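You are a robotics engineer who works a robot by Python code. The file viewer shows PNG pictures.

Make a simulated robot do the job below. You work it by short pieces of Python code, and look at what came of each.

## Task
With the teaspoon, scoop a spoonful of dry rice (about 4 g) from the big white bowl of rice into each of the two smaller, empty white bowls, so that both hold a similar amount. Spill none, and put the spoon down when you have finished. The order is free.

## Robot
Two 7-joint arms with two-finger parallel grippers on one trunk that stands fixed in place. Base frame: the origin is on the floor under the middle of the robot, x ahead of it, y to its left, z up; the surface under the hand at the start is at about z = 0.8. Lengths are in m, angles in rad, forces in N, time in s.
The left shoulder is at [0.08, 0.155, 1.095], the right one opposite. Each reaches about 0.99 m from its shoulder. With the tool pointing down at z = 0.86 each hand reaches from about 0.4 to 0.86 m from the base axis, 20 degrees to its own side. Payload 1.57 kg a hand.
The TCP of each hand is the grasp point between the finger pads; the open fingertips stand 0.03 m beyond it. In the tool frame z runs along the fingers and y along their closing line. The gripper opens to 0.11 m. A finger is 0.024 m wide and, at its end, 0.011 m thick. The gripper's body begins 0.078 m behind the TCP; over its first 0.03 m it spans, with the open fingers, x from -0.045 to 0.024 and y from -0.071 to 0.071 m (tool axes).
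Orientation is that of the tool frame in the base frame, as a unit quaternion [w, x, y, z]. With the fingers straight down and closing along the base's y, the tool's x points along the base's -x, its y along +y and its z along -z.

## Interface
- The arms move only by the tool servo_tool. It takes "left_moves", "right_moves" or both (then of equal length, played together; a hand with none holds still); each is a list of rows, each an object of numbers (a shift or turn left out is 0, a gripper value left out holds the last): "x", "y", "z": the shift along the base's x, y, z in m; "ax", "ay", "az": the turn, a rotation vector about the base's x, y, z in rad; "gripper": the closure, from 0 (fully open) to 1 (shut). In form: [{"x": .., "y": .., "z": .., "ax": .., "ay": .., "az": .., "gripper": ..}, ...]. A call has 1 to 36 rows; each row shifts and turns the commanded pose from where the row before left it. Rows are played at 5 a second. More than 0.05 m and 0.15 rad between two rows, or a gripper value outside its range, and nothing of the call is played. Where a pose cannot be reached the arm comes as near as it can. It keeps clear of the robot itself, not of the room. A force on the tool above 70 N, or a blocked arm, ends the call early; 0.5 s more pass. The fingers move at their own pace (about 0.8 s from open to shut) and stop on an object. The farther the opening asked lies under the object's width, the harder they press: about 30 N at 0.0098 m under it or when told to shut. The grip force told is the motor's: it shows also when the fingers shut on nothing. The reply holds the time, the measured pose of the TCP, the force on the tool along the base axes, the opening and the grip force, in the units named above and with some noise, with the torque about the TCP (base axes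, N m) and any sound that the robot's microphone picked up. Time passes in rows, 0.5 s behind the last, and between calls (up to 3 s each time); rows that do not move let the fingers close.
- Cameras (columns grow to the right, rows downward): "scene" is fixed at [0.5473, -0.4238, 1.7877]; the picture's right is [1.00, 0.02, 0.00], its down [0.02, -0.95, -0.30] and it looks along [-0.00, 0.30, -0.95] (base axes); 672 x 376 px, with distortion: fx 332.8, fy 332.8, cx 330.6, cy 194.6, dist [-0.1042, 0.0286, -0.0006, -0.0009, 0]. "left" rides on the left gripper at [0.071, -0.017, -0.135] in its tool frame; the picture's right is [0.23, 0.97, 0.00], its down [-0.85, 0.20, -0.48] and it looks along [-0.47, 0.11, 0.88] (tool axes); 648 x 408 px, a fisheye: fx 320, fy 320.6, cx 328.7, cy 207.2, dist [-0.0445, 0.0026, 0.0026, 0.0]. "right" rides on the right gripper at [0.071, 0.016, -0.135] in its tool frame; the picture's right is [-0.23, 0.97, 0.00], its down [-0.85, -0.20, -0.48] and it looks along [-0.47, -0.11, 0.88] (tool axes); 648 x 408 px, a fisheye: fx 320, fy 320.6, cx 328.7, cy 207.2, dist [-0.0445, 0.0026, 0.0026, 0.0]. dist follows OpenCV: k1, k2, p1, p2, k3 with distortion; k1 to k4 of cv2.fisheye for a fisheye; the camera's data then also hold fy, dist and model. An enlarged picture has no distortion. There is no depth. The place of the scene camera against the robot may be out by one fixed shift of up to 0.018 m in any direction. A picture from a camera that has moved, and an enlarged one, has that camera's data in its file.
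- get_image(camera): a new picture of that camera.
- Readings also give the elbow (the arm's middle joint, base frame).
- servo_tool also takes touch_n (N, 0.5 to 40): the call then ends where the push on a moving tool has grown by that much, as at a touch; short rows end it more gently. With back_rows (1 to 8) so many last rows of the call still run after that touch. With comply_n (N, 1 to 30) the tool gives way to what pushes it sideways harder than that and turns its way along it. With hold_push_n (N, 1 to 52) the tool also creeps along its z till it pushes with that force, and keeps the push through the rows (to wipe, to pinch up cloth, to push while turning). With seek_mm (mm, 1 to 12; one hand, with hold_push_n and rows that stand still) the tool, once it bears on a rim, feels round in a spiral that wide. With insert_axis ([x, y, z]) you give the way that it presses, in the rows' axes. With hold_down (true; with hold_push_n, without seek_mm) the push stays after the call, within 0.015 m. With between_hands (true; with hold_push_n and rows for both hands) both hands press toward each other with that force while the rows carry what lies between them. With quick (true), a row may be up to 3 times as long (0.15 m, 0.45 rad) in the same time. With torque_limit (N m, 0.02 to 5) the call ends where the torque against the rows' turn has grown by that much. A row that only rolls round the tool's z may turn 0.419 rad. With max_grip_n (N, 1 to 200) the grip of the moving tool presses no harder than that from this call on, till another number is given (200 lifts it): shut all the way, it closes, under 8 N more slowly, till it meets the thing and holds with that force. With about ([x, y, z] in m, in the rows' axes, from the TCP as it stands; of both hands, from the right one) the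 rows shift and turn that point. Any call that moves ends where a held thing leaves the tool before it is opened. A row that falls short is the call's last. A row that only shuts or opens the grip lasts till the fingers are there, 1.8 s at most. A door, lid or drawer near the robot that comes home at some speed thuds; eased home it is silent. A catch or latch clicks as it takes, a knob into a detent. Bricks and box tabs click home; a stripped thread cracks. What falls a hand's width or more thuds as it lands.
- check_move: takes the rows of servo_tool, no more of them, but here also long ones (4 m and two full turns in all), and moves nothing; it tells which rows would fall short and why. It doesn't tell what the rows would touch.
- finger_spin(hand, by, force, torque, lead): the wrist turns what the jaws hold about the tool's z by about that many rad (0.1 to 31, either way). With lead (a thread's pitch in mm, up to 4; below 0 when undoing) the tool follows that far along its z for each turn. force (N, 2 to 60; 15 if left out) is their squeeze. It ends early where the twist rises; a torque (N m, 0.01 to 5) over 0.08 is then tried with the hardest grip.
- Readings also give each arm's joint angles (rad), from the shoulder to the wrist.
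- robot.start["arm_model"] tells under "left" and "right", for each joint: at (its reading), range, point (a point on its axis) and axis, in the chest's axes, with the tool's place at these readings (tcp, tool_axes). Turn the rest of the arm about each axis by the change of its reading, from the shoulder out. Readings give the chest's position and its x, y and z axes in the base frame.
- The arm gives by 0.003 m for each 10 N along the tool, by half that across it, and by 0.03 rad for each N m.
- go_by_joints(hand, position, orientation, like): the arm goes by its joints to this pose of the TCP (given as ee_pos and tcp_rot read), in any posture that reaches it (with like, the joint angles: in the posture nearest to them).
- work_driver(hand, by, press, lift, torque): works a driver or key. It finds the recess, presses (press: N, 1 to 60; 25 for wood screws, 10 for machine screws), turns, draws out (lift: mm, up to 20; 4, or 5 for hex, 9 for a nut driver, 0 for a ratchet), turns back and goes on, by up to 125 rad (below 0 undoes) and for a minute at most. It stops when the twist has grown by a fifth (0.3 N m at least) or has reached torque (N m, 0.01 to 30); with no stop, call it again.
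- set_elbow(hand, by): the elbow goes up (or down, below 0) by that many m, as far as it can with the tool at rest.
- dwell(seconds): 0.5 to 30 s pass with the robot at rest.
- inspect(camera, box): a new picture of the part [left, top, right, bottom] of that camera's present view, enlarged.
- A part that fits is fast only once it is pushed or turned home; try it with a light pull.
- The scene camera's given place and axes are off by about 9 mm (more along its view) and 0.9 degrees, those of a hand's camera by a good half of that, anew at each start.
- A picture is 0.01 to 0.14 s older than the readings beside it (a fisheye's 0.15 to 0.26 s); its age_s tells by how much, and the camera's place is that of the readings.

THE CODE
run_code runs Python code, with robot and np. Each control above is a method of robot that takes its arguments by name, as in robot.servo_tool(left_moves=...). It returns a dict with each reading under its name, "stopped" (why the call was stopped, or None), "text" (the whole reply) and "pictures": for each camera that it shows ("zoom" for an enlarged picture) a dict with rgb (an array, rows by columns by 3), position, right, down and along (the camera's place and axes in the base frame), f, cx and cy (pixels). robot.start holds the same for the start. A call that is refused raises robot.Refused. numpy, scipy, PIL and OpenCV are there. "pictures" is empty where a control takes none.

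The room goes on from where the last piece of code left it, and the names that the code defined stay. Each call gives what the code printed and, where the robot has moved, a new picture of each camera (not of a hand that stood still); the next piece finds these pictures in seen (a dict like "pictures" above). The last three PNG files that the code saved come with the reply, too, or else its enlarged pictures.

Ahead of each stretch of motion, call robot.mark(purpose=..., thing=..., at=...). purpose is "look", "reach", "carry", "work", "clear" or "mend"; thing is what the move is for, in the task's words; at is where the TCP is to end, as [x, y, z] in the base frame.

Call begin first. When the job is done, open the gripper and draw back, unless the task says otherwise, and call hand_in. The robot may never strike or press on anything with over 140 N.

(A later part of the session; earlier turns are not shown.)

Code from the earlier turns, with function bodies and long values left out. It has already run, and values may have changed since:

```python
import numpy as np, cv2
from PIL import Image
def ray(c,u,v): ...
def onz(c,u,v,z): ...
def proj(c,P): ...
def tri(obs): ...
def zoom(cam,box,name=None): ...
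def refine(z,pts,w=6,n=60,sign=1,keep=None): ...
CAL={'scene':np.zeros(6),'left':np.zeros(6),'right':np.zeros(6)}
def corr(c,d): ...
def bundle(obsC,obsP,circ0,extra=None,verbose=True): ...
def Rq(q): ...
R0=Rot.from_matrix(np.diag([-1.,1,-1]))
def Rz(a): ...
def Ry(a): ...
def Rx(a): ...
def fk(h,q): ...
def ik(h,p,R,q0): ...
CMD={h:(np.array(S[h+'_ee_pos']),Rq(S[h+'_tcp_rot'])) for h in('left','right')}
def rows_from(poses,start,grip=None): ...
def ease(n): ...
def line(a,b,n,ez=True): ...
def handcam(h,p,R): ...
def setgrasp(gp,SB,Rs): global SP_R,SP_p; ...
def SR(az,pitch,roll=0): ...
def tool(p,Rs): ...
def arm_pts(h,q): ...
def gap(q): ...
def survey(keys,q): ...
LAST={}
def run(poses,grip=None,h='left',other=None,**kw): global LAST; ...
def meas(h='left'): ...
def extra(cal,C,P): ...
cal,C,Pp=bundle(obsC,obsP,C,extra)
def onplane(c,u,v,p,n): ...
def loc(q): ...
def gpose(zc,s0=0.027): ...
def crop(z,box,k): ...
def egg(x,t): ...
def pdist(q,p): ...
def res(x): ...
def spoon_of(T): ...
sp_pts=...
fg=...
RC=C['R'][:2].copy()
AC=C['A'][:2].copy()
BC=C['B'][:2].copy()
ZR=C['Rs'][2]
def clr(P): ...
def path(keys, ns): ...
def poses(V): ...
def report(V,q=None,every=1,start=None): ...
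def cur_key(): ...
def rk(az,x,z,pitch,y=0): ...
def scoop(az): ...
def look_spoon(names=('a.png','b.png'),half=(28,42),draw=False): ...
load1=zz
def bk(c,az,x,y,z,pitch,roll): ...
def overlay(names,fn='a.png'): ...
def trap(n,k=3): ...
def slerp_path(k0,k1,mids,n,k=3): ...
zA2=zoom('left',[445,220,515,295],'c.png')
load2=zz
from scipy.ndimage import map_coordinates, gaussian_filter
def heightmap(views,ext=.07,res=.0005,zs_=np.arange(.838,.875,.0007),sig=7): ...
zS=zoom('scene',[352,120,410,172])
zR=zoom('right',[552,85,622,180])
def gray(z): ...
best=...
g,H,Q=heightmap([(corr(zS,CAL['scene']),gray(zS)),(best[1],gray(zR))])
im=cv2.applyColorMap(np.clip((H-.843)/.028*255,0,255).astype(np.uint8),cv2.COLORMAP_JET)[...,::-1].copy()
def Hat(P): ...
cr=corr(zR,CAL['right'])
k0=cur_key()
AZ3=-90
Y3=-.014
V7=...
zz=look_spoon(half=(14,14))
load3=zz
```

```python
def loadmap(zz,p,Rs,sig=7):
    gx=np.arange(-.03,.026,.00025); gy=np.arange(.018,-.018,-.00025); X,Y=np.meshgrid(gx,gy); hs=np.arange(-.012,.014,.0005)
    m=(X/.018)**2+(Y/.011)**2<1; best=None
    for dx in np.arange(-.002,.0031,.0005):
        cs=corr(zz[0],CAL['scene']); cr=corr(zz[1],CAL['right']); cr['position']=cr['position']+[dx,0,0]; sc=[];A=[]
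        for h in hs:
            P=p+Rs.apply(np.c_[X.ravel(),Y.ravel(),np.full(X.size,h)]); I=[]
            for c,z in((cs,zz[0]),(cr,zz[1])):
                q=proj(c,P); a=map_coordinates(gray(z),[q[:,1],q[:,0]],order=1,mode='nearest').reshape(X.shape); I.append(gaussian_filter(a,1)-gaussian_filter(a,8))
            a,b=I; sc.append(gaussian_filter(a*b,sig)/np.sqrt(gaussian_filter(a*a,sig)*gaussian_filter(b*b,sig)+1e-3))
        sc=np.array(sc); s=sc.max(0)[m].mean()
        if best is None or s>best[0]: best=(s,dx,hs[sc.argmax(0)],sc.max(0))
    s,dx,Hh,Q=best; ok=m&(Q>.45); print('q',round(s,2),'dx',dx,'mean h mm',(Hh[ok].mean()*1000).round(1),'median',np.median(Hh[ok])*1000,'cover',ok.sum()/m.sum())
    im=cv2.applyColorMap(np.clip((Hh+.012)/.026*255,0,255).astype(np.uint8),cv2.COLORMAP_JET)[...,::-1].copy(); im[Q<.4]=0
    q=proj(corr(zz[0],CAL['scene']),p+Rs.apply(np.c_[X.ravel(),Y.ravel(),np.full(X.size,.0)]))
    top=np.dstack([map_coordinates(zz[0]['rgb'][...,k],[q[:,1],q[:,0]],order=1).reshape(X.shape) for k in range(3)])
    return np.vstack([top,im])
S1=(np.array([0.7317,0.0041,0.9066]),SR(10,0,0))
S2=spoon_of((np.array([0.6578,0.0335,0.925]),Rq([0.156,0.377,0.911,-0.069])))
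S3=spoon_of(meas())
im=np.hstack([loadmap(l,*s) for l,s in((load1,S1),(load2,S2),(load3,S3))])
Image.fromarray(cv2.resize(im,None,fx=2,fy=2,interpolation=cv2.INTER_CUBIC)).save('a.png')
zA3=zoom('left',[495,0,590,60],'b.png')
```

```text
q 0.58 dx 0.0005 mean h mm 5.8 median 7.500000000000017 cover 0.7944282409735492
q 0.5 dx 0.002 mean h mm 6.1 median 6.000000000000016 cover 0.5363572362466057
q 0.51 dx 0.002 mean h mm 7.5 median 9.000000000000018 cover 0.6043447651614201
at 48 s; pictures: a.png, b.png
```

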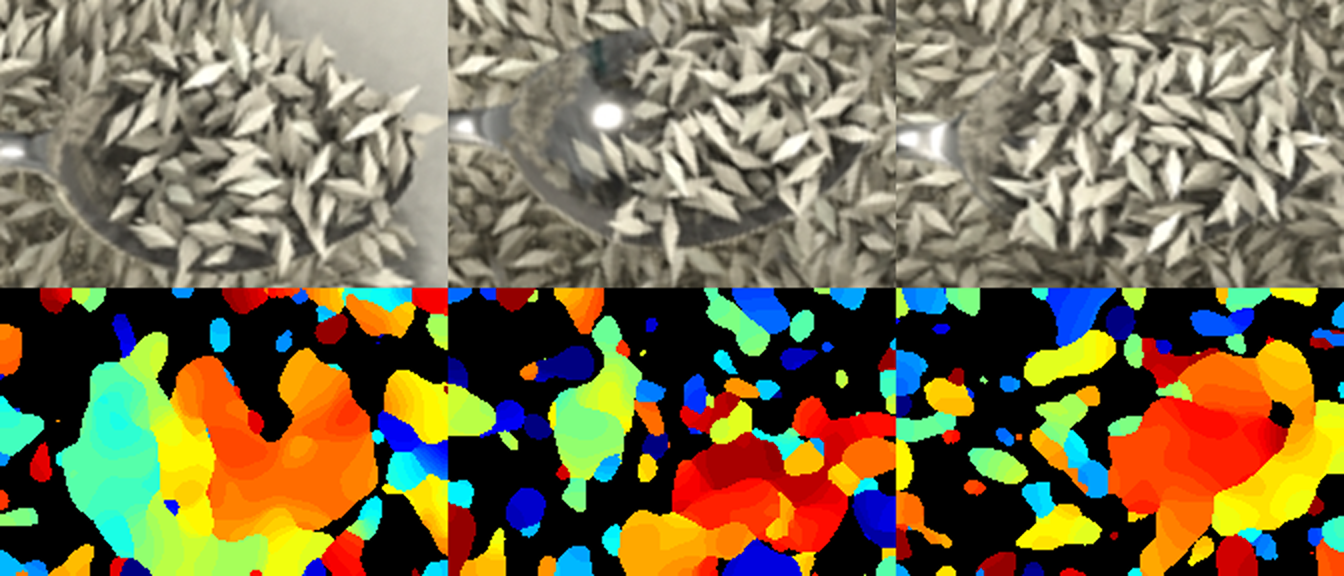

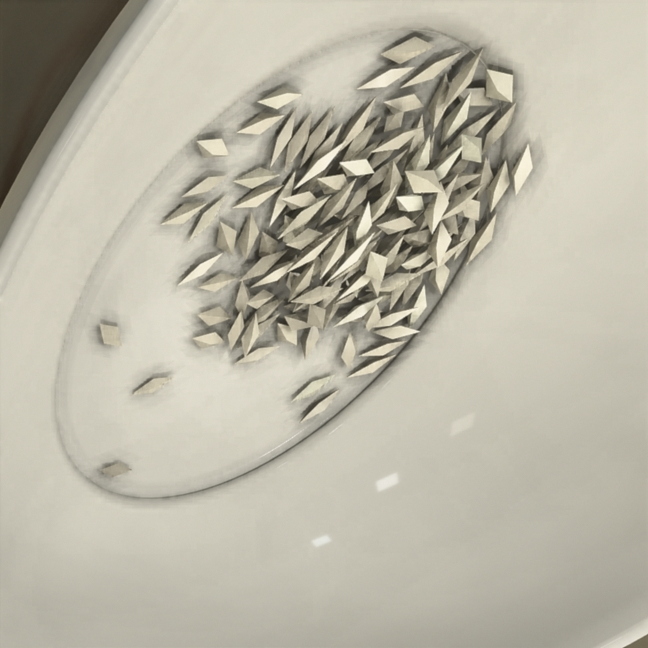

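```python
CMD['right']=meas('right')
Rt=(np.array([.30,-.64,1.12]),Rz(5)*Ry(-25)*R0)
pr=line(CMD['right'],Rt,13)
print(max(np.linalg.norm([r['x'],r['y'],r['z']]) for r in rows_from(pr,CMD['right'])))
print(robot.check_move(right_moves=rows_from(pr,CMD['right']))['text'])
qr=np.array(LAST['right_joint angles'])
for p,R in pr: qr,e=ik('right',p,R,qr)
print(qr,e,fk('right',qr)[2]); print(proj(handcam('right',*Rt),[np.r_[BC,.82],np.r_[BC,.9],[.52,-.09,.8]]))
PR,rR=arm_pts('right',qr); rR[32:40]=.07
k0=cur_key(); kB=bk(BC,-35,.010,0,.912,-3,0)
def carry(k0,kB,n):
    t=np.arange(1,n+1)/n; mj=10*t**3-15*t**4+6*t**5
    V=k0+(kB-k0)*mj[:,None]; V[:,2]+=0.014*np.minimum(1,np.sin(np.pi*mj)*3)**1; V[:,4]+=-1.5*np.sin(np.pi*mj); return V
V8=carry(k0,kB,26); q=report(V8,every=2)
V9=path([kB,bk(BC,-30,.011,0,.880,14,-8),bk(BC,-21,.006,-.004,.853,32,-25),bk(BC,-10,-.001,-.006,.846,50,-45),bk(BC,0,-.003,-.006,.848,68,-70)],[4,5,6,7])
q=report(V9,q,start=poses(V8)[-1],every=2)
```

```text
0.0433707832933817
every row is in reach
[ 1.1548  0.211  -0.1908  1.6308  0.4842  1.1293 -1.6315] 1.0381119606502596e-07 [[ 0.0797 -0.1307  0.9467]
 [ 0.0797 -0.1546  1.0948]
 [ 0.0897 -0.1951  1.2048]
 [ 0.1211 -0.3249  1.4477]
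 [ 0.1482 -0.439   1.4372]
 [ 0.1976 -0.649   1.3402]
 [ 0.2271 -0.6464  1.2768]]
[[409.4488 145.7044]
 [421.9783 179.7151]
 [577.4786 113.7993]]
0 [ 0.68  -0.043  0.908] [-90.  -1.   0.] sp (0.0186, 'R') fg (0.0299, 'R') bd (0.1035, 'R') step 0.000 0.001 q4,6 [1.46 0.95] e0.000 gap 0.18
2 [ 0.678 -0.049  0.909] [-89.  -1.   0.] sp (0.0234, 'R') fg (0.0338, 'R') bd (0.1048, 'R') step 0.005 0.008 q4,6 [1.47 0.94] e0.000 gap 0.18
4 [ 0.674 -0.067  0.915] [-87.  -1.   0.] sp (0.0253, 'R') fg (0.0433, 'R') bd (0.1095, 'R') step 0.012 0.023 q4,6 [1.51 0.9 ] e0.000 gap 0.18
6 [ 0.666 -0.1    0.922] [-83.  -2.   0.] sp (0.0266, 'R') fg (0.0419, 'R') bd (0.1159, 'R') step 0.021 0.039 q4,6 [1.58 0.82] e0.000 gap 0.18
8 [ 0.654 -0.149  0.923] [-77.  -2.   0.] sp (0.0281, 'R') fg (0.0192, 'R') bd (0.1147, 'R') step 0.029 0.054 q4,6 [1.67 0.69] e0.000 gap 0.18
10 [ 0.64  -0.209  0.923] [-70.  -3.   0.] sp (0.0463, 'R') fg (0.0439, 'R') bd (0.1139, 'R') step 0.035 0.064 q4,6 [1.74 0.56] e0.000 gap 0.18
12 [ 0.624 -0.274  0.924] [-63.  -4.   0.] sp (0.0708, 'jug') fg (0.1042, 'table') bd (0.1171, 'jug') step 0.038 0.069 q4,6 [1.75 0.47] e0.000 gap 0.18
14 [ 0.608 -0.34   0.924] [-55.  -4.   0.] sp (0.0903, 'jug') fg (0.1046, 'table') bd (0.1149, 'jug') step 0.038 0.067 q4,6 [1.7  0.44] e0.000 gap 0.17
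16 [ 0.594 -0.4    0.925] [-48.  -4.   0.] sp (0.0548, 'B') fg (0.0822, 'B') bd (0.1301, 'jug') step 0.034 0.060 q4,6 [1.59 0.48] e0.000 gap 0.151
18 [ 0.582 -0.448  0.925] [-42.  -3.   0.] sp (0.0477, 'B') fg (0.0507, 'B') bd (0.1316, 'mug1') step 0.027 0.047 q4,6 [1.45 0.56] e0.000 gap 0.129
20 [ 0.574 -0.482  0.919] [-38.  -3.   0.] sp (0.0418, 'B') fg (0.0345, 'B') bd (0.1093, 'mug1') step 0.018 0.031 q4,6 [1.32 0.63] e0.000 gap 0.104
22 [ 0.569 -0.5    0.914] [-36.  -3.   0.] sp (0.0359, 'B') fg (0.027, 'B') bd (0.0973, 'mug1') step 0.009 0.015 q4,6 [1.24 0.68] e0.000 gap 0.089
24 [ 0.568 -0.506  0.912] [-35.  -3.   0.] sp (0.0334, 'B') fg (0.0251, 'B') bd (0.0935, 'mug1') step 0.002 0.003 q4,6 [1.22 0.69] e0.000 gap 0.085
0 [ 0.568 -0.506  0.908] [-34.  -1.  -1.] sp (0.033, 'B') fg (0.0243, 'B') bd (0.0974, 'mug1') step 0.001 0.037 q4,6 [1.18 0.74] e0.000 gap 0.087
2 [ 0.569 -0.506  0.889] [-32.   9.  -5.] sp (0.0294, 'B') fg (0.0203, 'B') bd (0.1128, 'mug2') step 0.004 0.113 q4,6 [0.93 0.99] e0.000 gap 0.091
4 [ 0.569 -0.506  0.873] [-28.  18. -11.] sp (0.026, 'B') fg (0.0176, 'B') bd (0.1142, 'mug2') step 0.003 0.092 q4,6 [0.67 1.2 ] e0.000 gap 0.086
6 [ 0.567 -0.506  0.861] [-25.  25. -18.] sp (0.0232, 'B') fg (0.0155, 'B') bd (0.0988, 'B') step 0.003 0.103 q4,6 [0.45 1.35] e0.000 gap 0.082
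8 [ 0.564 -0.506  0.853] [-21.  32. -25.] sp (0.0237, 'B') fg (0.0156, 'B') bd (0.086, 'B') step 0.003 0.101 q4,6 [0.21 1.47] e0.000 gap 0.078
10 [ 0.562 -0.506  0.849] [-17.  38. -32.] sp (0.0233, 'B') fg (0.0172, 'B') bd (0.0784, 'B') step 0.003 0.098 q4,6 [0.21 1.45] e0.000 gap 0.085
12 [ 0.559 -0.506  0.847] [-13.  44. -38.] sp (0.0191, 'B') fg (0.0196, 'B') bd (0.0721, 'B') step 0.002 0.098 q4,6 [0.03 1.51] e0.002 gap 0.081
14 [ 0.558 -0.506  0.846] [-10.  50. -45.] sp (0.0167, 'B') fg (0.0238, 'B') bd (0.067, 'B') step 0.003 0.097 q4,6 [0.03 1.47] e0.007 gap 0.087
16 [ 0.557 -0.506  0.846] [ -6.  56. -53.] sp (0.0157, 'B') fg (0.0306, 'B') bd (0.0635, 'B') step 0.004 0.123 q4,6 [0.03 1.42] e0.015 gap 0.093
18 [ 0.557 -0.506  0.847] [ -3.  63. -63.] sp (0.0156, 'B') fg (0.0382, 'B') bd (0.0616, 'B') step 0.003 0.119 q4,6 [0.03 1.35] e0.027 gap 0.097
20 [ 0.557 -0.506  0.848] [ -0.  67. -69.] sp (0.0159, 'B') fg (0.0434, 'B') bd (0.0601, 'B') step 0.002 0.068 q4,6 [0.03 1.3 ] e0.036 gap 0.099
at 48 s; pictures: scene
```

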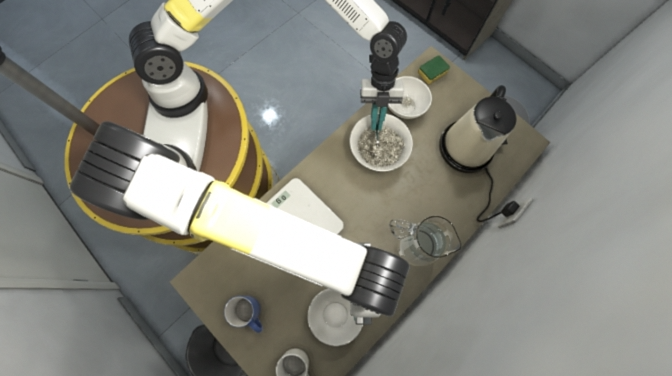

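```python
kB=bk(BC,-38,.010,0,.908,-3,0)
V8=carry(k0,kB,26)
print(min(clr(T[0]+T[1].apply(fg)) for T in poses(V8)),min(clr(v[:3]+SR(*v[3:]).apply(sp_pts)) for v in V8))
q=np.array(LAST['left_joint angles'])
for T in poses(V8): q,e=ik('left',*T,q)
V9=path([kB,bk(BC,-29,.013,-.004,.880,12,-14),bk(BC,-16,.011,-.008,.858,27,-34),bk(BC,-3,.004,-.009,.848,44,-54),bk(BC,8,-.001,-.008,.848,64,-74)],[5,6,6,7])
q=report(V9,q,start=poses(V8)[-1])
print(np.degrees(np.arccos(SR(*V9[-1,3:]).apply([0,0,1])[2])))
PP=poses(V8)[1::3]+poses(V9)
pr2=[Rt]*len(PP)
print(robot.check_move(left_moves=rows_from([CMD['left']]+PP,CMD['left']),right_moves=rows_from([Rt]+pr2,CMD['right']))['text'])
```

```text
(0.0183, 'R') (0.0186, 'R')
0 [ 0.568 -0.507  0.906] [-37.  -2.  -1.] sp (0.0295, 'B') fg (0.0206, 'B') bd (0.0955, 'mug1') step 0.001 0.028 q4,6 [1.21 0.69] e0.000 gap 0.093
1 [ 0.568 -0.508  0.9  ] [-36.   1.  -3.] sp (0.0289, 'B') fg (0.0189, 'B') bd (0.1015, 'mug1') step 0.003 0.072 q4,6 [1.15 0.75] e0.000 gap 0.097
2 [ 0.569 -0.509  0.893] [-34.   5.  -7.] sp (0.0281, 'B') fg (0.0168, 'B') bd (0.1096, 'mug1') step 0.004 0.098 q4,6 [1.08 0.82] e0.000 gap 0.1
3 [ 0.569 -0.51   0.886] [-31.   9. -11.] sp (0.0272, 'B') fg (0.0149, 'B') bd (0.1158, 'mug2') step 0.004 0.106 q4,6 [1.   0.89] e0.000 gap 0.103
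4 [ 0.569 -0.51   0.88 ] [-29.  12. -14.] sp (0.0261, 'B') fg (0.0137, 'B') bd (0.1135, 'B') step 0.004 0.096 q4,6 [0.93 0.94] e0.000 gap 0.104
5 [ 0.569 -0.51   0.876] [-27.  15. -17.] sp (0.0254, 'B') fg (0.0129, 'B') bd (0.107, 'B') step 0.003 0.085 q4,6 [0.9  0.97] e0.000 gap 0.106
6 [ 0.569 -0.511  0.871] [-25.  17. -20.] sp (0.0247, 'B') fg (0.0121, 'B') bd (0.1004, 'B') step 0.003 0.088 q4,6 [0.88 0.97] e0.000 gap 0.108
7 [ 0.569 -0.511  0.867] [-23.  20. -24.] sp (0.0242, 'B') fg (0.0116, 'B') bd (0.0938, 'B') step 0.003 0.090 q4,6 [0.87 0.96] e0.000 gap 0.112
8 [ 0.569 -0.511  0.864] [-20.  22. -27.] sp (0.0239, 'B') fg (0.0113, 'B') bd (0.0876, 'B') step 0.003 0.092 q4,6 [0.88 0.94] e0.000 gap 0.115
9 [ 0.568 -0.511  0.861] [-18.  24. -31.] sp (0.024, 'B') fg (0.0116, 'B') bd (0.082, 'B') step 0.003 0.094 q4,6 [0.9  0.91] e0.000 gap 0.118
10 [ 0.568 -0.511  0.858] [-16.  27. -34.] sp (0.0247, 'B') fg (0.0126, 'B') bd (0.0773, 'B') step 0.003 0.094 q4,6 [0.92 0.88] e0.000 gap 0.122
11 [ 0.568 -0.511  0.856] [-14.  30. -37.] sp (0.0257, 'B') fg (0.0141, 'B') bd (0.0732, 'B') step 0.002 0.097 q4,6 [0.95 0.84] e0.000 gap 0.126
12 [ 0.567 -0.511  0.853] [-12.  33. -41.] sp (0.025, 'B') fg (0.0158, 'B') bd (0.0696, 'B') step 0.002 0.100 q4,6 [0.98 0.78] e0.000 gap 0.131
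13 [ 0.566 -0.511  0.851] [ -9.  35. -44.] sp (0.0242, 'B') fg (0.0168, 'B') bd (0.0664, 'B') step 0.002 0.101 q4,6 [1.03 0.72] e0.000 gap 0.135
14 [ 0.565 -0.51   0.85 ] [ -7.  38. -48.] sp (0.0226, 'B') fg (0.0173, 'B') bd (0.0631, 'B') step 0.002 0.101 q4,6 [1.07 0.66] e0.000 gap 0.14
15 [ 0.564 -0.51   0.848] [ -5.  41. -51.] sp (0.0206, 'B') fg (0.0184, 'B') bd (0.0607, 'B') step 0.002 0.099 q4,6 [1.12 0.59] e0.000 gap 0.145
16 [ 0.563 -0.51   0.848] [ -3.  44. -54.] sp (0.0194, 'B') fg (0.0203, 'B') bd (0.0592, 'B') step 0.003 0.096 q4,6 [1.16 0.52] e0.000 gap 0.149
17 [ 0.563 -0.509  0.848] [ -1.  47. -57.] sp (0.0187, 'B') fg (0.0232, 'B') bd (0.0583, 'B') step 0.003 0.103 q4,6 [1.21 0.45] e0.000 gap 0.152
18 [ 0.562 -0.509  0.848] [  1.  51. -61.] sp (0.0179, 'B') fg (0.0268, 'B') bd (0.0576, 'B') step 0.004 0.115 q4,6 [1.26 0.37] e0.000 gap 0.156
19 [ 0.561 -0.509  0.848] [  3.  55. -65.] sp (0.0173, 'B') fg (0.0307, 'B') bd (0.0572, 'B') step 0.004 0.118 q4,6 [1.3  0.28] e0.000 gap 0.159
20 [ 0.561 -0.509  0.848] [  5.  58. -68.] sp (0.0167, 'B') fg (0.0344, 'B') bd (0.0572, 'B') step 0.004 0.110 q4,6 [1.35 0.19] e0.000 gap 0.163
21 [ 0.56  -0.509  0.848] [  7.  61. -71.] sp (0.0164, 'B') fg (0.0375, 'B') bd (0.0569, 'B') step 0.003 0.091 q4,6 [1.38 0.11] e0.000 gap 0.165
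22 [ 0.56  -0.509  0.848] [  8.  63. -73.] sp (0.0162, 'B') fg (0.0396, 'B') bd (0.0566, 'B') step 0.002 0.063 q4,6 [1.41 0.05] e0.000 gap 0.167
23 [ 0.56  -0.508  0.848] [  8.  64. -74.] sp (0.0161, 'B') fg (0.0404, 'B') bd (0.0565, 'B') step 0.001 0.023 q4,6 [1.41 0.03] e0.000 gap 0.168
83.0599088683234
every row is in reach
at 48 s; pictures: scene
```

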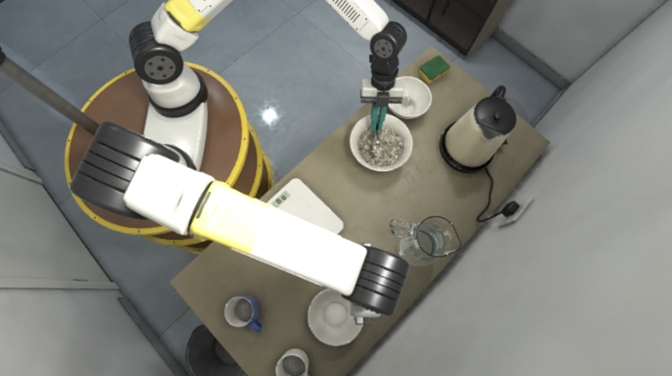

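```python
robot.mark(purpose='clear',thing='idle right hand, away from the second empty bowl',at=Rt[0].tolist())
r=run(pr,h='right')
zz=look_spoon(half=(14,14))
z=zoom('right',[340,90,480,230]); im=z['rgb'].copy(); c=corr(z,CAL['right'])
for k in('B','Bb'):
    t=np.linspace(0,6.28,50)
    for q_ in proj(c,np.c_[C[k][0]+C[k][3]*np.cos(t),C[k][1]+C[k][3]*np.sin(t),C[k][2]+0*t]): cv2.circle(im,(int(q_[0]),int(q_[1])),2,(255,0,0),-1)
Image.fromarray(im).save('c.png')
```

```text
time_s: 51.2
left_ee_pos: [0.6799, 0.0461, 0.9269]
left_tcp_rot: [0.126, 0.696, 0.695, -0.13]
left_wrist_force: [0.3, -0.7, -0.3]
left_ft_torque: [-0.02, 0.01, 0.01]
left_width: 0.007
left_grasp_force: 30.2
left_joint angles: [0.431, 0.949, 0.812, 1.477, -0.534, 0.946, -1.133]
left_elbow: [0.3939, 0.3014, 1.2804]
right_ee_pos: [0.2982, -0.6421, 1.1214]
right_tcp_rot: [0.215, -0.042, 0.976, 0.01]
right_wrist_force: [-0.4, 0.7, -0.1]
right_ft_torque: [-0.02, -0.02, -0.01]
right_width: 0.1099
right_grasp_force: 0.1
right_joint angles: [1.166, 0.206, -0.192, 1.628, 0.485, 1.14, -1.639]
right_elbow: [0.1199, -0.3261, 1.447]
right joints allow a turn about the tool's z of: [4.712, -1.396]
chest position: [0.0828, -0.0004, 1.0948]
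chest axes: [[1.0, 0.0, -0.0029], [0.0, 1.0, 0.0008], [0.0029, -0.0008, 1.0]]
err [-0.0018 -0.0021  0.0014] [ 0.0703  0.1569 -0.0533]
at 51 s; pictures: scene, right, a.png, b.png, c.png
```

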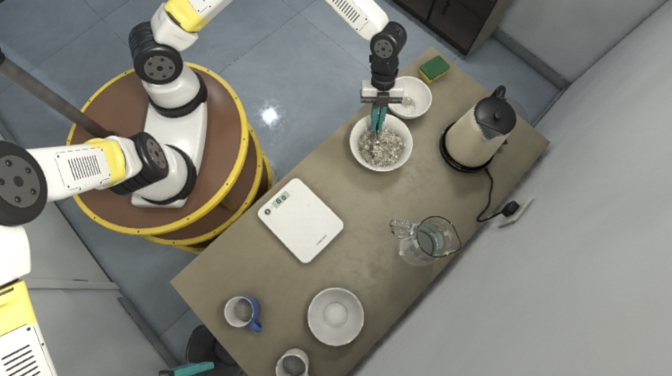

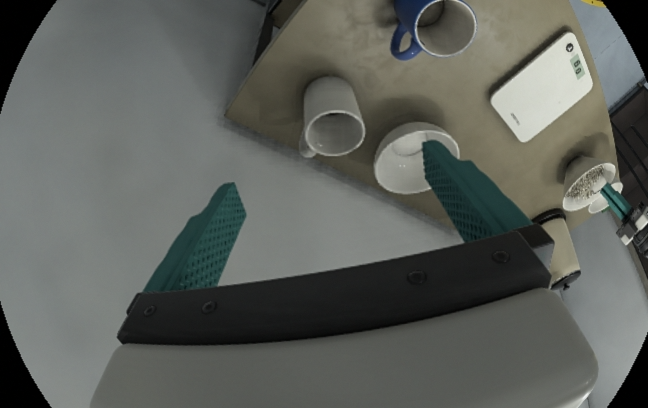

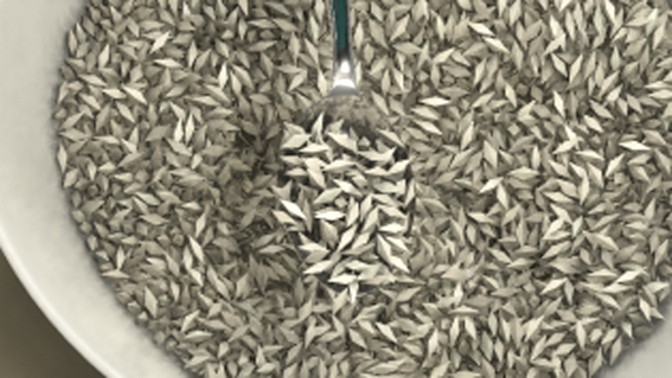

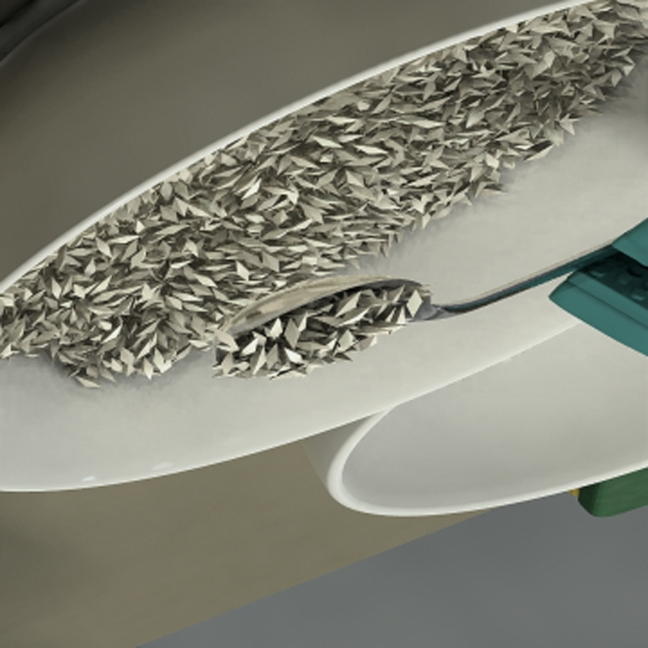

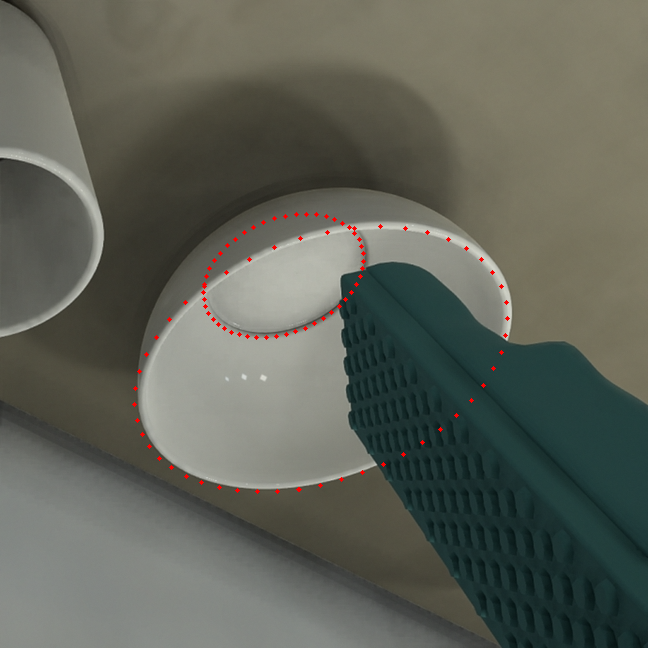

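```python
V9=path([kB,bk(BC,-29,.014,-.004,.881,12,-14),bk(BC,-17,.012,-.008,.859,27,-34),bk(BC,-5,.004,-.009,.848,44,-54),bk(BC,4,-.001,-.008,.848,64,-74)],[5,6,6,7])
chk=robot.check_move(left_moves=rows_from(poses(V8),CMD['left']))['text']; print(chk)
assert 'every row' in chk
robot.mark(purpose='carry',thing='spoonful of rice to the second empty bowl',at=poses(V8)[-1][0].tolist())
r=run(poses(V8))
zz=look_spoon(half=(40,30))
zoom('scene',[290,130,420,300],'c.png');
```

```text
every row is in reach
time_s: 56.4
left_ee_pos: [0.4968, -0.4492, 0.9231]
left_tcp_rot: [0.187, 0.319, 0.927, -0.067]
left_wrist_force: [0.2, -0.5, 0.5]
left_ft_torque: [0.03, 0.03, -0.01]
left_width: 0.0071
left_grasp_force: 30.3
left_joint angles: [-0.963, 1.031, 0.089, 1.265, -0.483, 0.646, 0.67]
left_elbow: [0.2793, -0.1101, 1.3069]
right_ee_pos: [0.2983, -0.6422, 1.1214]
right_tcp_rot: [0.215, -0.042, 0.976, 0.01]
right_wrist_force: [0.6, -0.3, 1.1]
right_ft_torque: [0.01, 0.01, -0.02]
right_width: 0.1099
right_grasp_force: 0.2
right_joint angles: [1.162, 0.201, -0.192, 1.634, 0.483, 1.136, -1.634]
right_elbow: [0.1187, -0.3249, 1.4465]
left joints allow a turn about the tool's z of: [4.014, -2.793]
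chest position: [0.0836, -0.0032, 1.0949]
chest axes: [[1.0, 0.0, -0.0023], [0.0, 1.0, 0.0024], [0.0023, -0.0024, 1.0]]
err [-0.0004  0.0009  0.0016] [-0.3268  0.0027  0.1017]
at 57 s; pictures: scene, left, a.png, b.png, c.png
```

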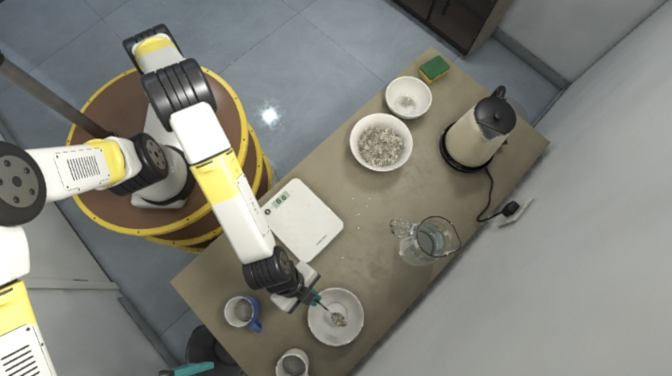

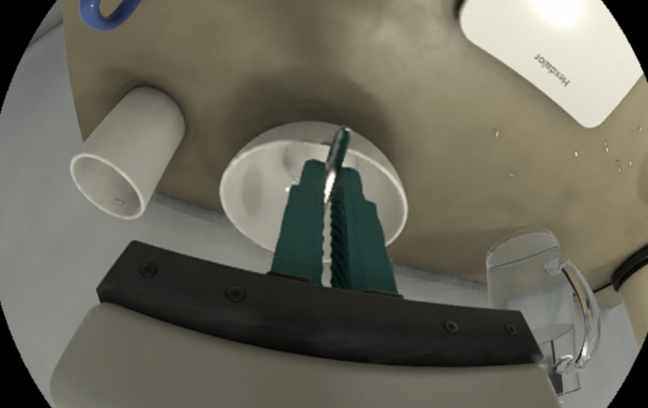

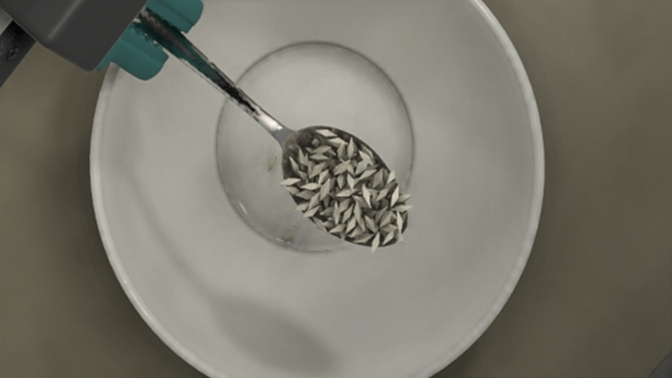

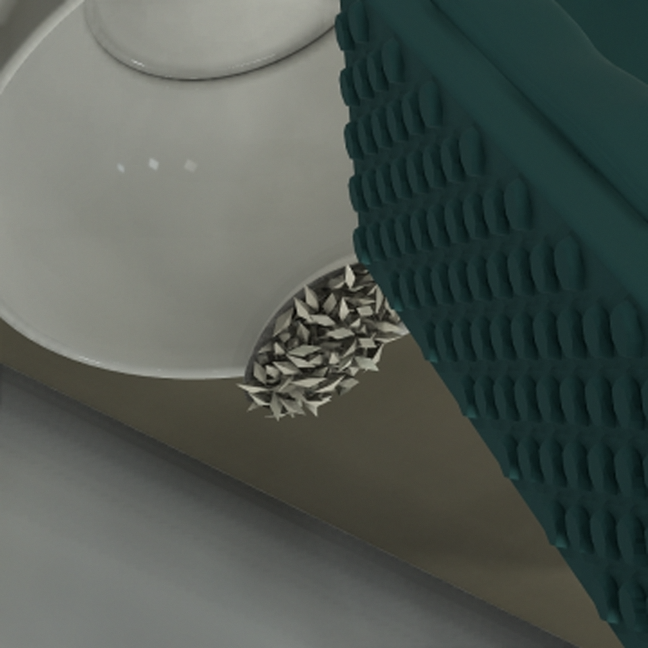

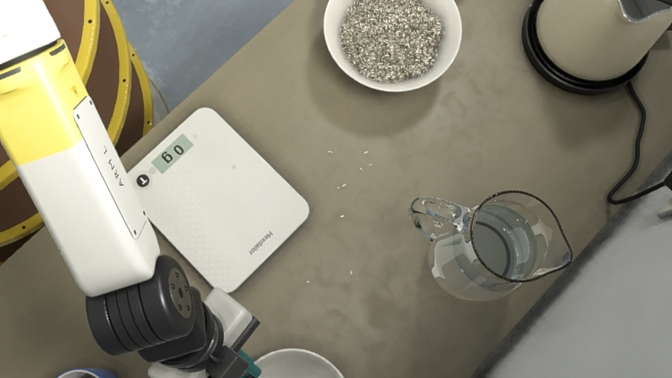

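```python
zg1=zoom('scene',[335,180,395,225],'a.png'); zg2=zoom('scene',[315,215,395,290],'b.png'); zg3=zoom('left',[480,100,648,200],'c.png')
```

```text
at 57 s; pictures: a.png, b.png, c.png
```

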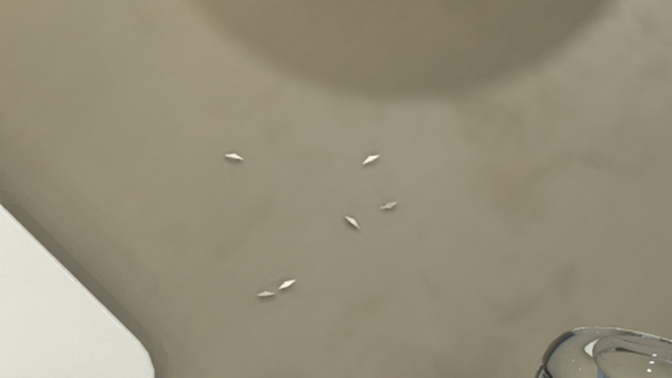

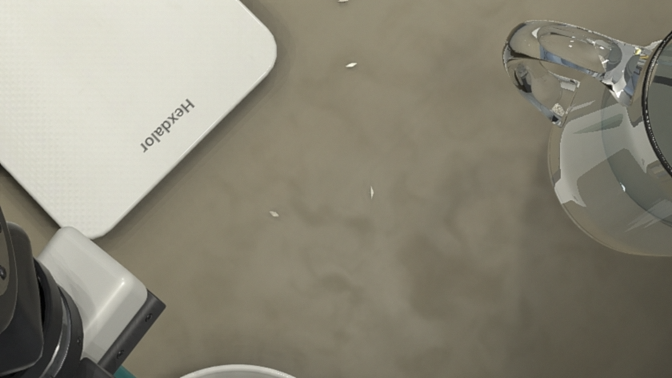

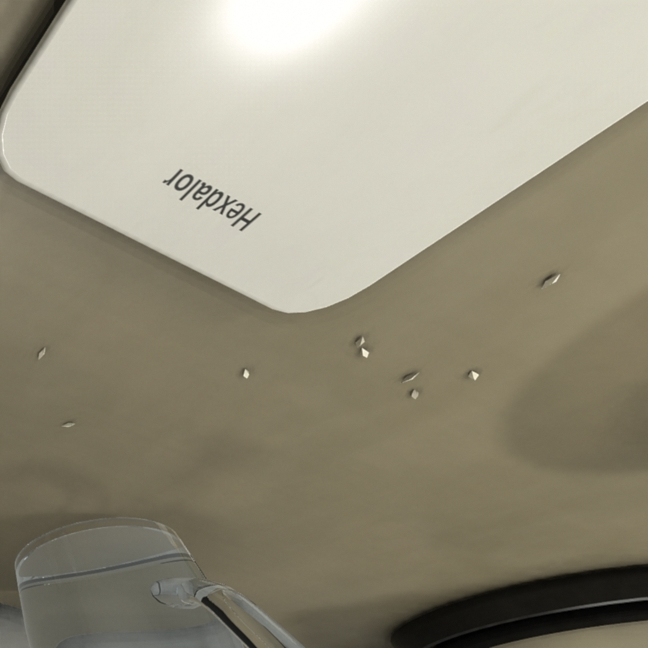

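```python
chk=robot.check_move(left_moves=rows_from(poses(V9),CMD['left']))['text']; print(chk)
assert 'every row' in chk
robot.mark(purpose='work',thing='tip the rice into the second empty bowl',at=poses(V9)[-1][0].tolist())
r=run(poses(V9))
zz=look_spoon(half=(40,30))
zoom('scene',[388,90,424,118],'c.png');
```

```text
every row is in reach
time_s: 61.9
left_ee_pos: [0.5219, -0.4928, 0.9303]
left_tcp_rot: [-0.283, -0.429, 0.724, -0.46]
left_wrist_force: [0.2, 0.0, 0.3]
left_ft_torque: [-0.03, -0.02, 0.01]
left_width: 0.007
left_grasp_force: 29.9
left_joint angles: [-0.244, 1.36, 0.892, 1.401, 0.52, 0.117, 0.876]
left_elbow: [0.4476, 0.0446, 1.174]
right_ee_pos: [0.2983, -0.6422, 1.1214]
right_tcp_rot: [0.215, -0.042, 0.976, 0.01]
right_wrist_force: [-0.1, 1.1, 0.4]
right_ft_torque: [0.0, 0.0, -0.01]
right_width: 0.1099
right_grasp_force: 0.1
right_joint angles: [1.164, 0.202, -0.192, 1.632, 0.485, 1.138, -1.637]
right_elbow: [0.118, -0.322, 1.4506]
left joints allow a turn about the tool's z of: [5.411, -2.618]
chest position: [0.0841, -0.0027, 1.0949]
chest axes: [[1.0, 0.0, -0.0028], [0.0, 1.0, 0.002], [0.0028, -0.002, 1.0]]
err [-0.0006  0.0004  0.0001] [0.017  0.0136 0.3739]
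at 62 s; pictures: scene, left, a.png, b.png, c.png
```

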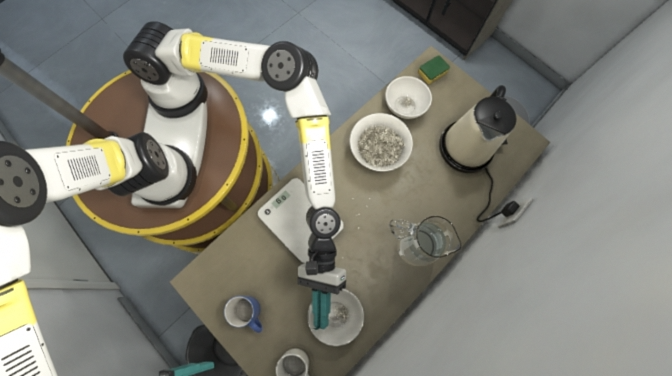

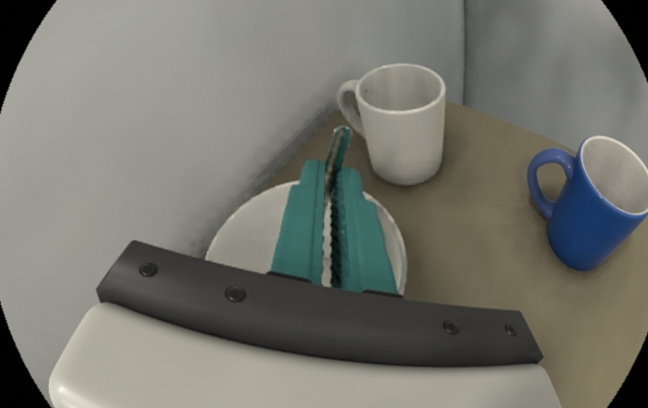

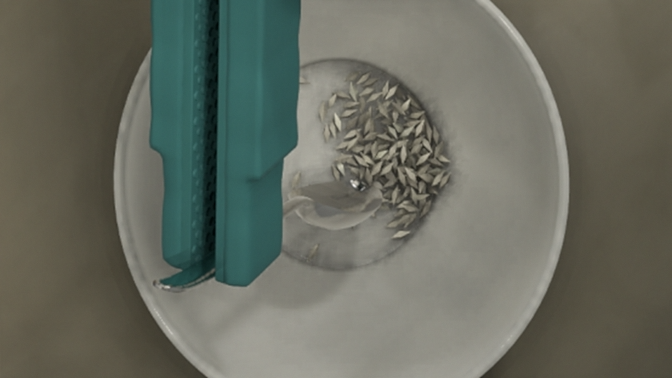

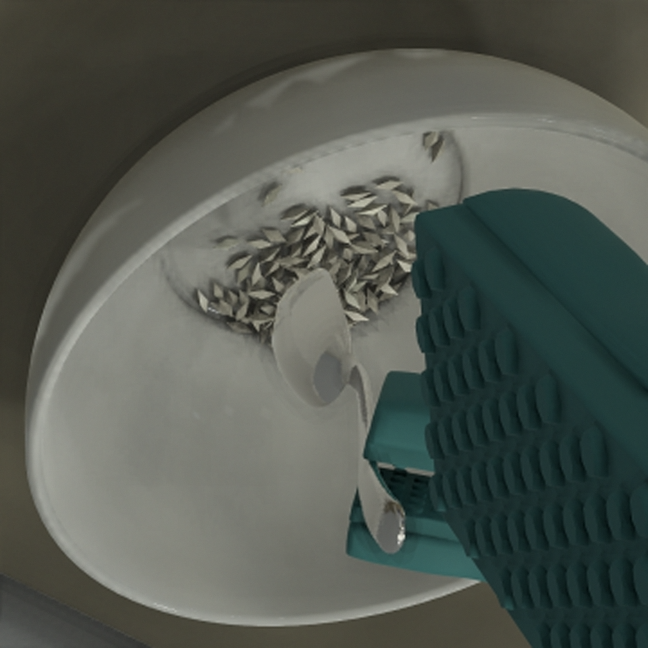

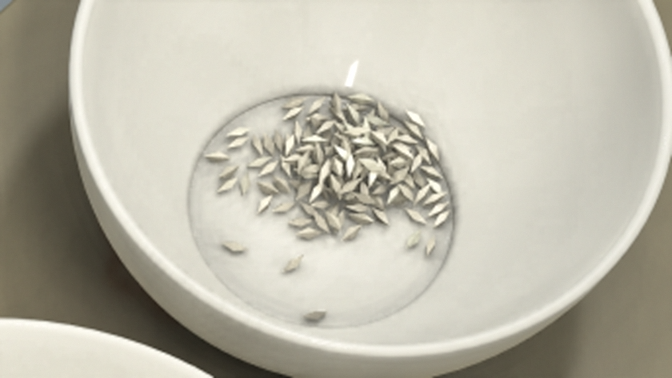

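```python
def topview(z,cam,c,zz_=.813,ext=.042,res=.00013):
    g=np.arange(-ext,ext,res); X,Y=np.meshgrid(c[0]+g,c[1]-g); q=proj(corr(z,CAL[cam]),np.c_[X.ravel(),Y.ravel(),np.full(X.size,zz_)])
    im=np.dstack([map_coordinates(z['rgb'][...,k].astype(float),[q[:,1],q[:,0]],order=3).reshape(X.shape) for k in range(3)])
    lo,hi=np.percentile(im,[.5,99.8]); return np.clip((im-lo)/(hi-lo)*255,0,255).astype(np.uint8)
zA4=zoom('scene',[390,89,422,120]); zB4=zoom('scene',[320,297,354,331])
Image.fromarray(np.hstack([topview(zA4,'scene',AC),topview(zB4,'scene',BC)])).save('a.png')
Image.fromarray(np.hstack([topview(zA2,'left',AC),topview(zA3,'left',AC)])).save('b.png')
```

```text
at 62 s; pictures: a.png, b.png
```

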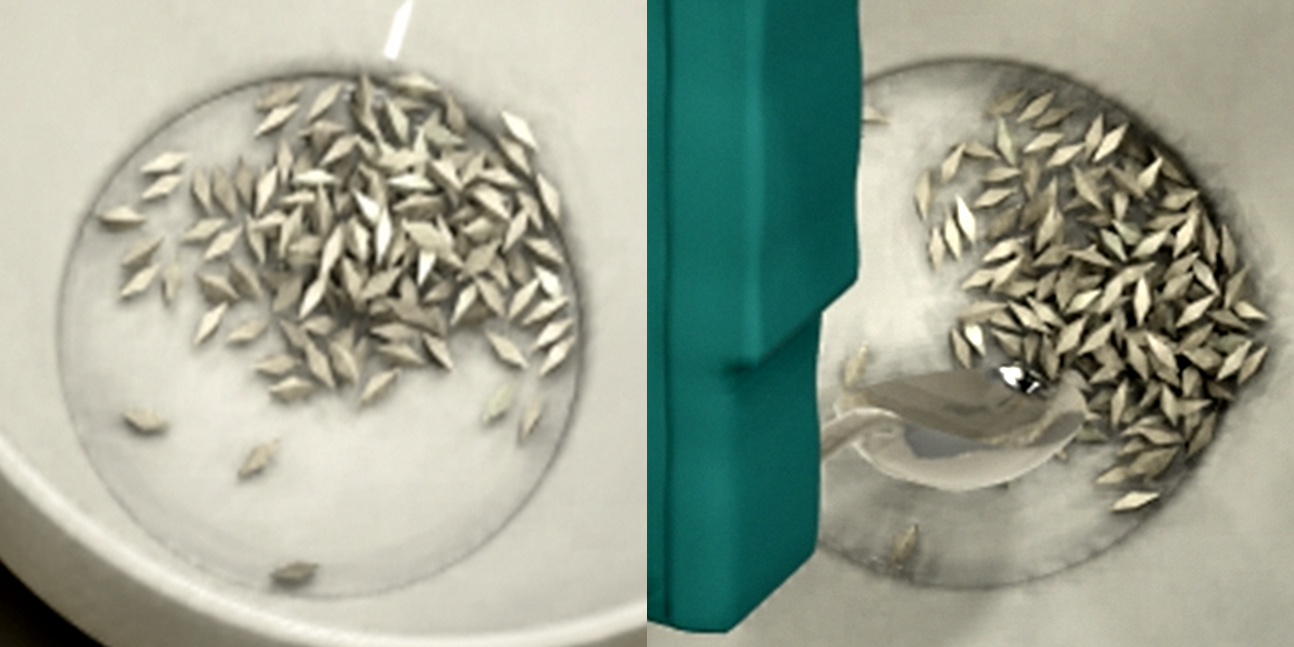

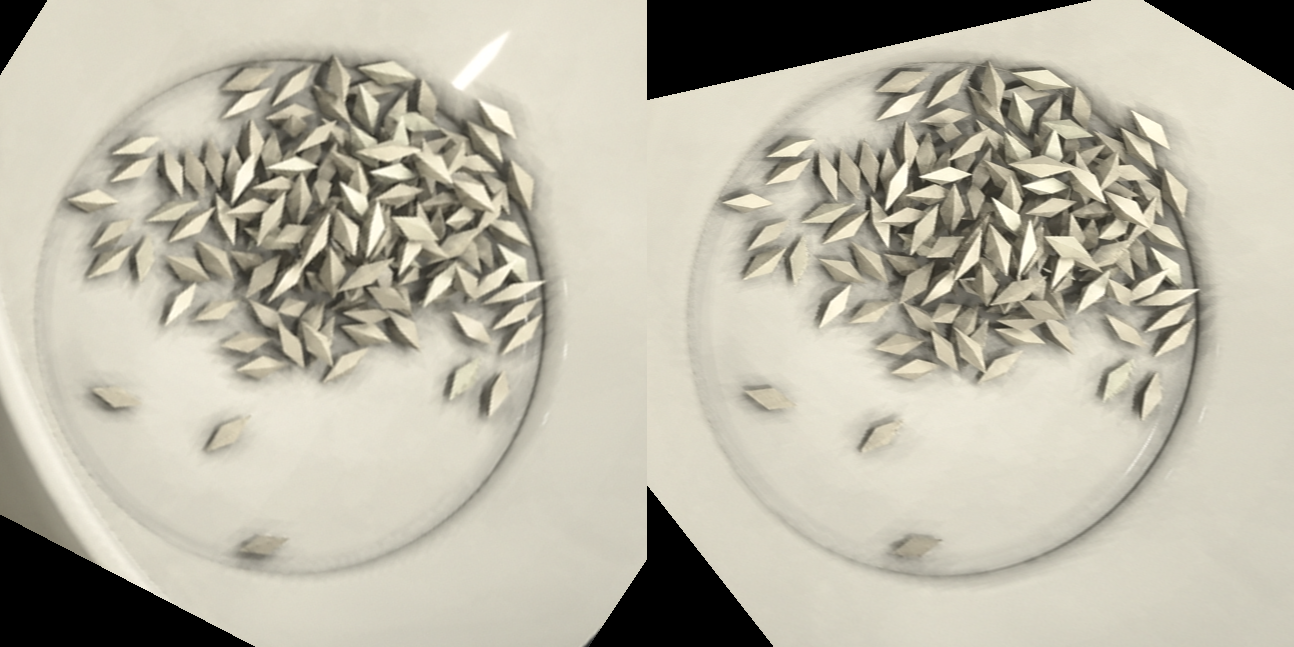

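```python
def pilemap(v1,v2,c,sig=6,ext=.04,res=.0002,hs=np.arange(.803,.828,.0004)):
    g=np.arange(-ext,ext,res); X,Y=np.meshgrid(c[0]+g,c[1]-g)
    c1=corr(v1[0],CAL[v1[1]]); c2=corr(v2[0],CAL[v2[1]])
    P=np.r_[c,.813]; e1=P-c1['position']; e2=P-c2['position']; nrm=np.cross(e1,e2); nrm/=np.linalg.norm(nrm)
    print('angle',np.degrees(np.arccos(e1@e2/np.linalg.norm(e1)/np.linalg.norm(e2))))
    def warp(cc,z,h):
        q=proj(cc,np.c_[X.ravel(),Y.ravel(),np.full(X.size,h)]); a=map_coordinates(gray(z),[q[:,1],q[:,0]],order=1,mode='nearest').reshape(X.shape); return gaussian_filter(a,1)-gaussian_filter(a,8)
    W1=[warp(c1,v1[0],h) for h in hs]; best=None
    for dn in np.arange(-.004,.0041,.0005):
        cc=dict(c2); cc['position']=c2['position']+dn*nrm; sc=[]
        for h,a in zip(hs,W1):
            b=warp(cc,v2[0],h); sc.append(gaussian_filter(a*b,sig)/np.sqrt(gaussian_filter(a*a,sig)*gaussian_filter(b*b,sig)+400))
        sc=np.array(sc); s=sc.max(0).mean()
        if best is None or s>best[0]: best=(s,dn,hs[sc.argmax(0)],sc.max(0))
    print(best[:2]); return best[2],best[3]
HA,QA=pilemap((zA2,'left'),(zA3,'left'),AC)
zB5=zoom('right',[385,125,440,175])
HB,QB=pilemap((zB4,'scene'),(zB5,'right'),BC)
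ims=[]
for Hh,Q in((HA,QA),(HB,QB)):
    im=cv2.applyColorMap(np.clip((Hh-.803)/.025*255,0,255).astype(np.uint8),cv2.COLORMAP_JET)[...,::-1].copy(); im[Q<.5]=0; ims.append(im)
    T=np.where(Q>.5,(Hh-.8)*1000,0)[10::20,10::20].round().astype(int); print(T[1:17,2:])
Image.fromarray(cv2.resize(np.hstack(ims),None,fx=1.6,fy=1.6)).save('a.png')
```

```text
angle 14.532049203387865
(np.float64(0.5822992917278084), np.float64(0.001))
angle 46.280485432576825
(np.float64(0.4129981809958432), np.float64(0.0014999999999999996))
[[ 0  0  0 15 15 15 14 15 16 17 17 14  0  0  0  0  0  0]
 [ 0 15 15 14 14 14 14 14 15 17 17 18  0  0  0  4  0  0]
 [15 14 15 14 14 14 15 15 15 15 17 15 19 19  6  3  0  0]
 [14 14 14 14 14 15 17 16 17 19  0 17 18 19  5  0  0  0]
 [14 14 14 14 14 16 17 16 19 19 21 19 17 19 17  0  0  3]
 [14 14 14 14 16 17 17 21 19 19  3 20 19 17 17 13  9  4]
 [14 14 13 14 15 16 18 21 20 21 19 18 16 15 17 15 10  5]
 [14 13 13 14 14 15 16 20 19 19 17 15 16 15 16 15 11  6]
 [ 0 15 13 13 14 15 15 14 19  0 15 15 28 14 21 16 11  6]
 [ 0  0 13 13  9 14 16 15 14 15 15 14 14 26 13 16  9  3]
 [13  0  5 16 13 14 15 14 14 13 13 12 10 12 11  9  6  3]
 [14 13  0  0 13 13 15 13 12  0  0 12 14 11 11  9  7  3]
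 [13 13  0 14 11 13  0  0  0  0  0 17 13 12 10  9  6  0]
 [14  0  0 14 12  0  0  0  0  0  0 19 14 11 11  8  0  0]
 [17  0  0  0  0  0  0  0  0  0  0  0 12 11 10  0  0  0]
 [ 0 16  0  0  0 12 12  0  0  0 13 12 12 11  0  0  0  0]]
[[ 0  0  0  0  5 10 10 10  0  0  0  0  0  0  0  0  0  0]
 [ 0  0  0  0  0  9  0  0  0  0  0  0  0  0  0  0  0  0]
 [ 0  0  0  0  0 10 18  9  0  0 11 11 11 25  0  0  0  0]
 [ 0  0  0  0  4  0  0 12  0 11 11 11 12 12  0  0  0  0]
 [ 0  0  0  0  5  0  7  0 11 10 11 13 13 14 13 13  0  0]
 [ 0  0  0 19 19  0  0  9 12 11 26 13  0 14  0 17  0  0]
 [ 0  0  0  0  6  0 17 11 11  9 13 18 15 15 15 16  0  0]
 [ 0  0  0  3  3  0 10 10 11 13 15  0  9  9  0  0  0  0]
 [ 0  0  0  0  0  0 10 10 11 11 14 10  0  0  0  0  0  0]
 [ 0  0 10 14  0  0  9 11 11 11 16 10  9  0 10  0  0  0]
 [20  0 11 18 22 28  0  0  0 10  3 11 13 13  0  0  3  0]
 [ 0  0 13 13 21 11  0  0  0  4  0  3 13 13 15 13 12 11]
 [ 0  0 22  0  0  0 26  0  0 20  0  0 19 13  7  0 12  0]
 [ 0  0 16  0  0  9  0  0  0 11  0  0  9 12  5 12 11  0]
 [ 0  0 18 19  0 15  0  4  0  0  0 16 11 11 11 11  0  0]
 [ 0  0 20  0  0  0  0  0  0 26 21 18 10 11 10  0  0  0]]
at 62 s; pictures: a.png
```

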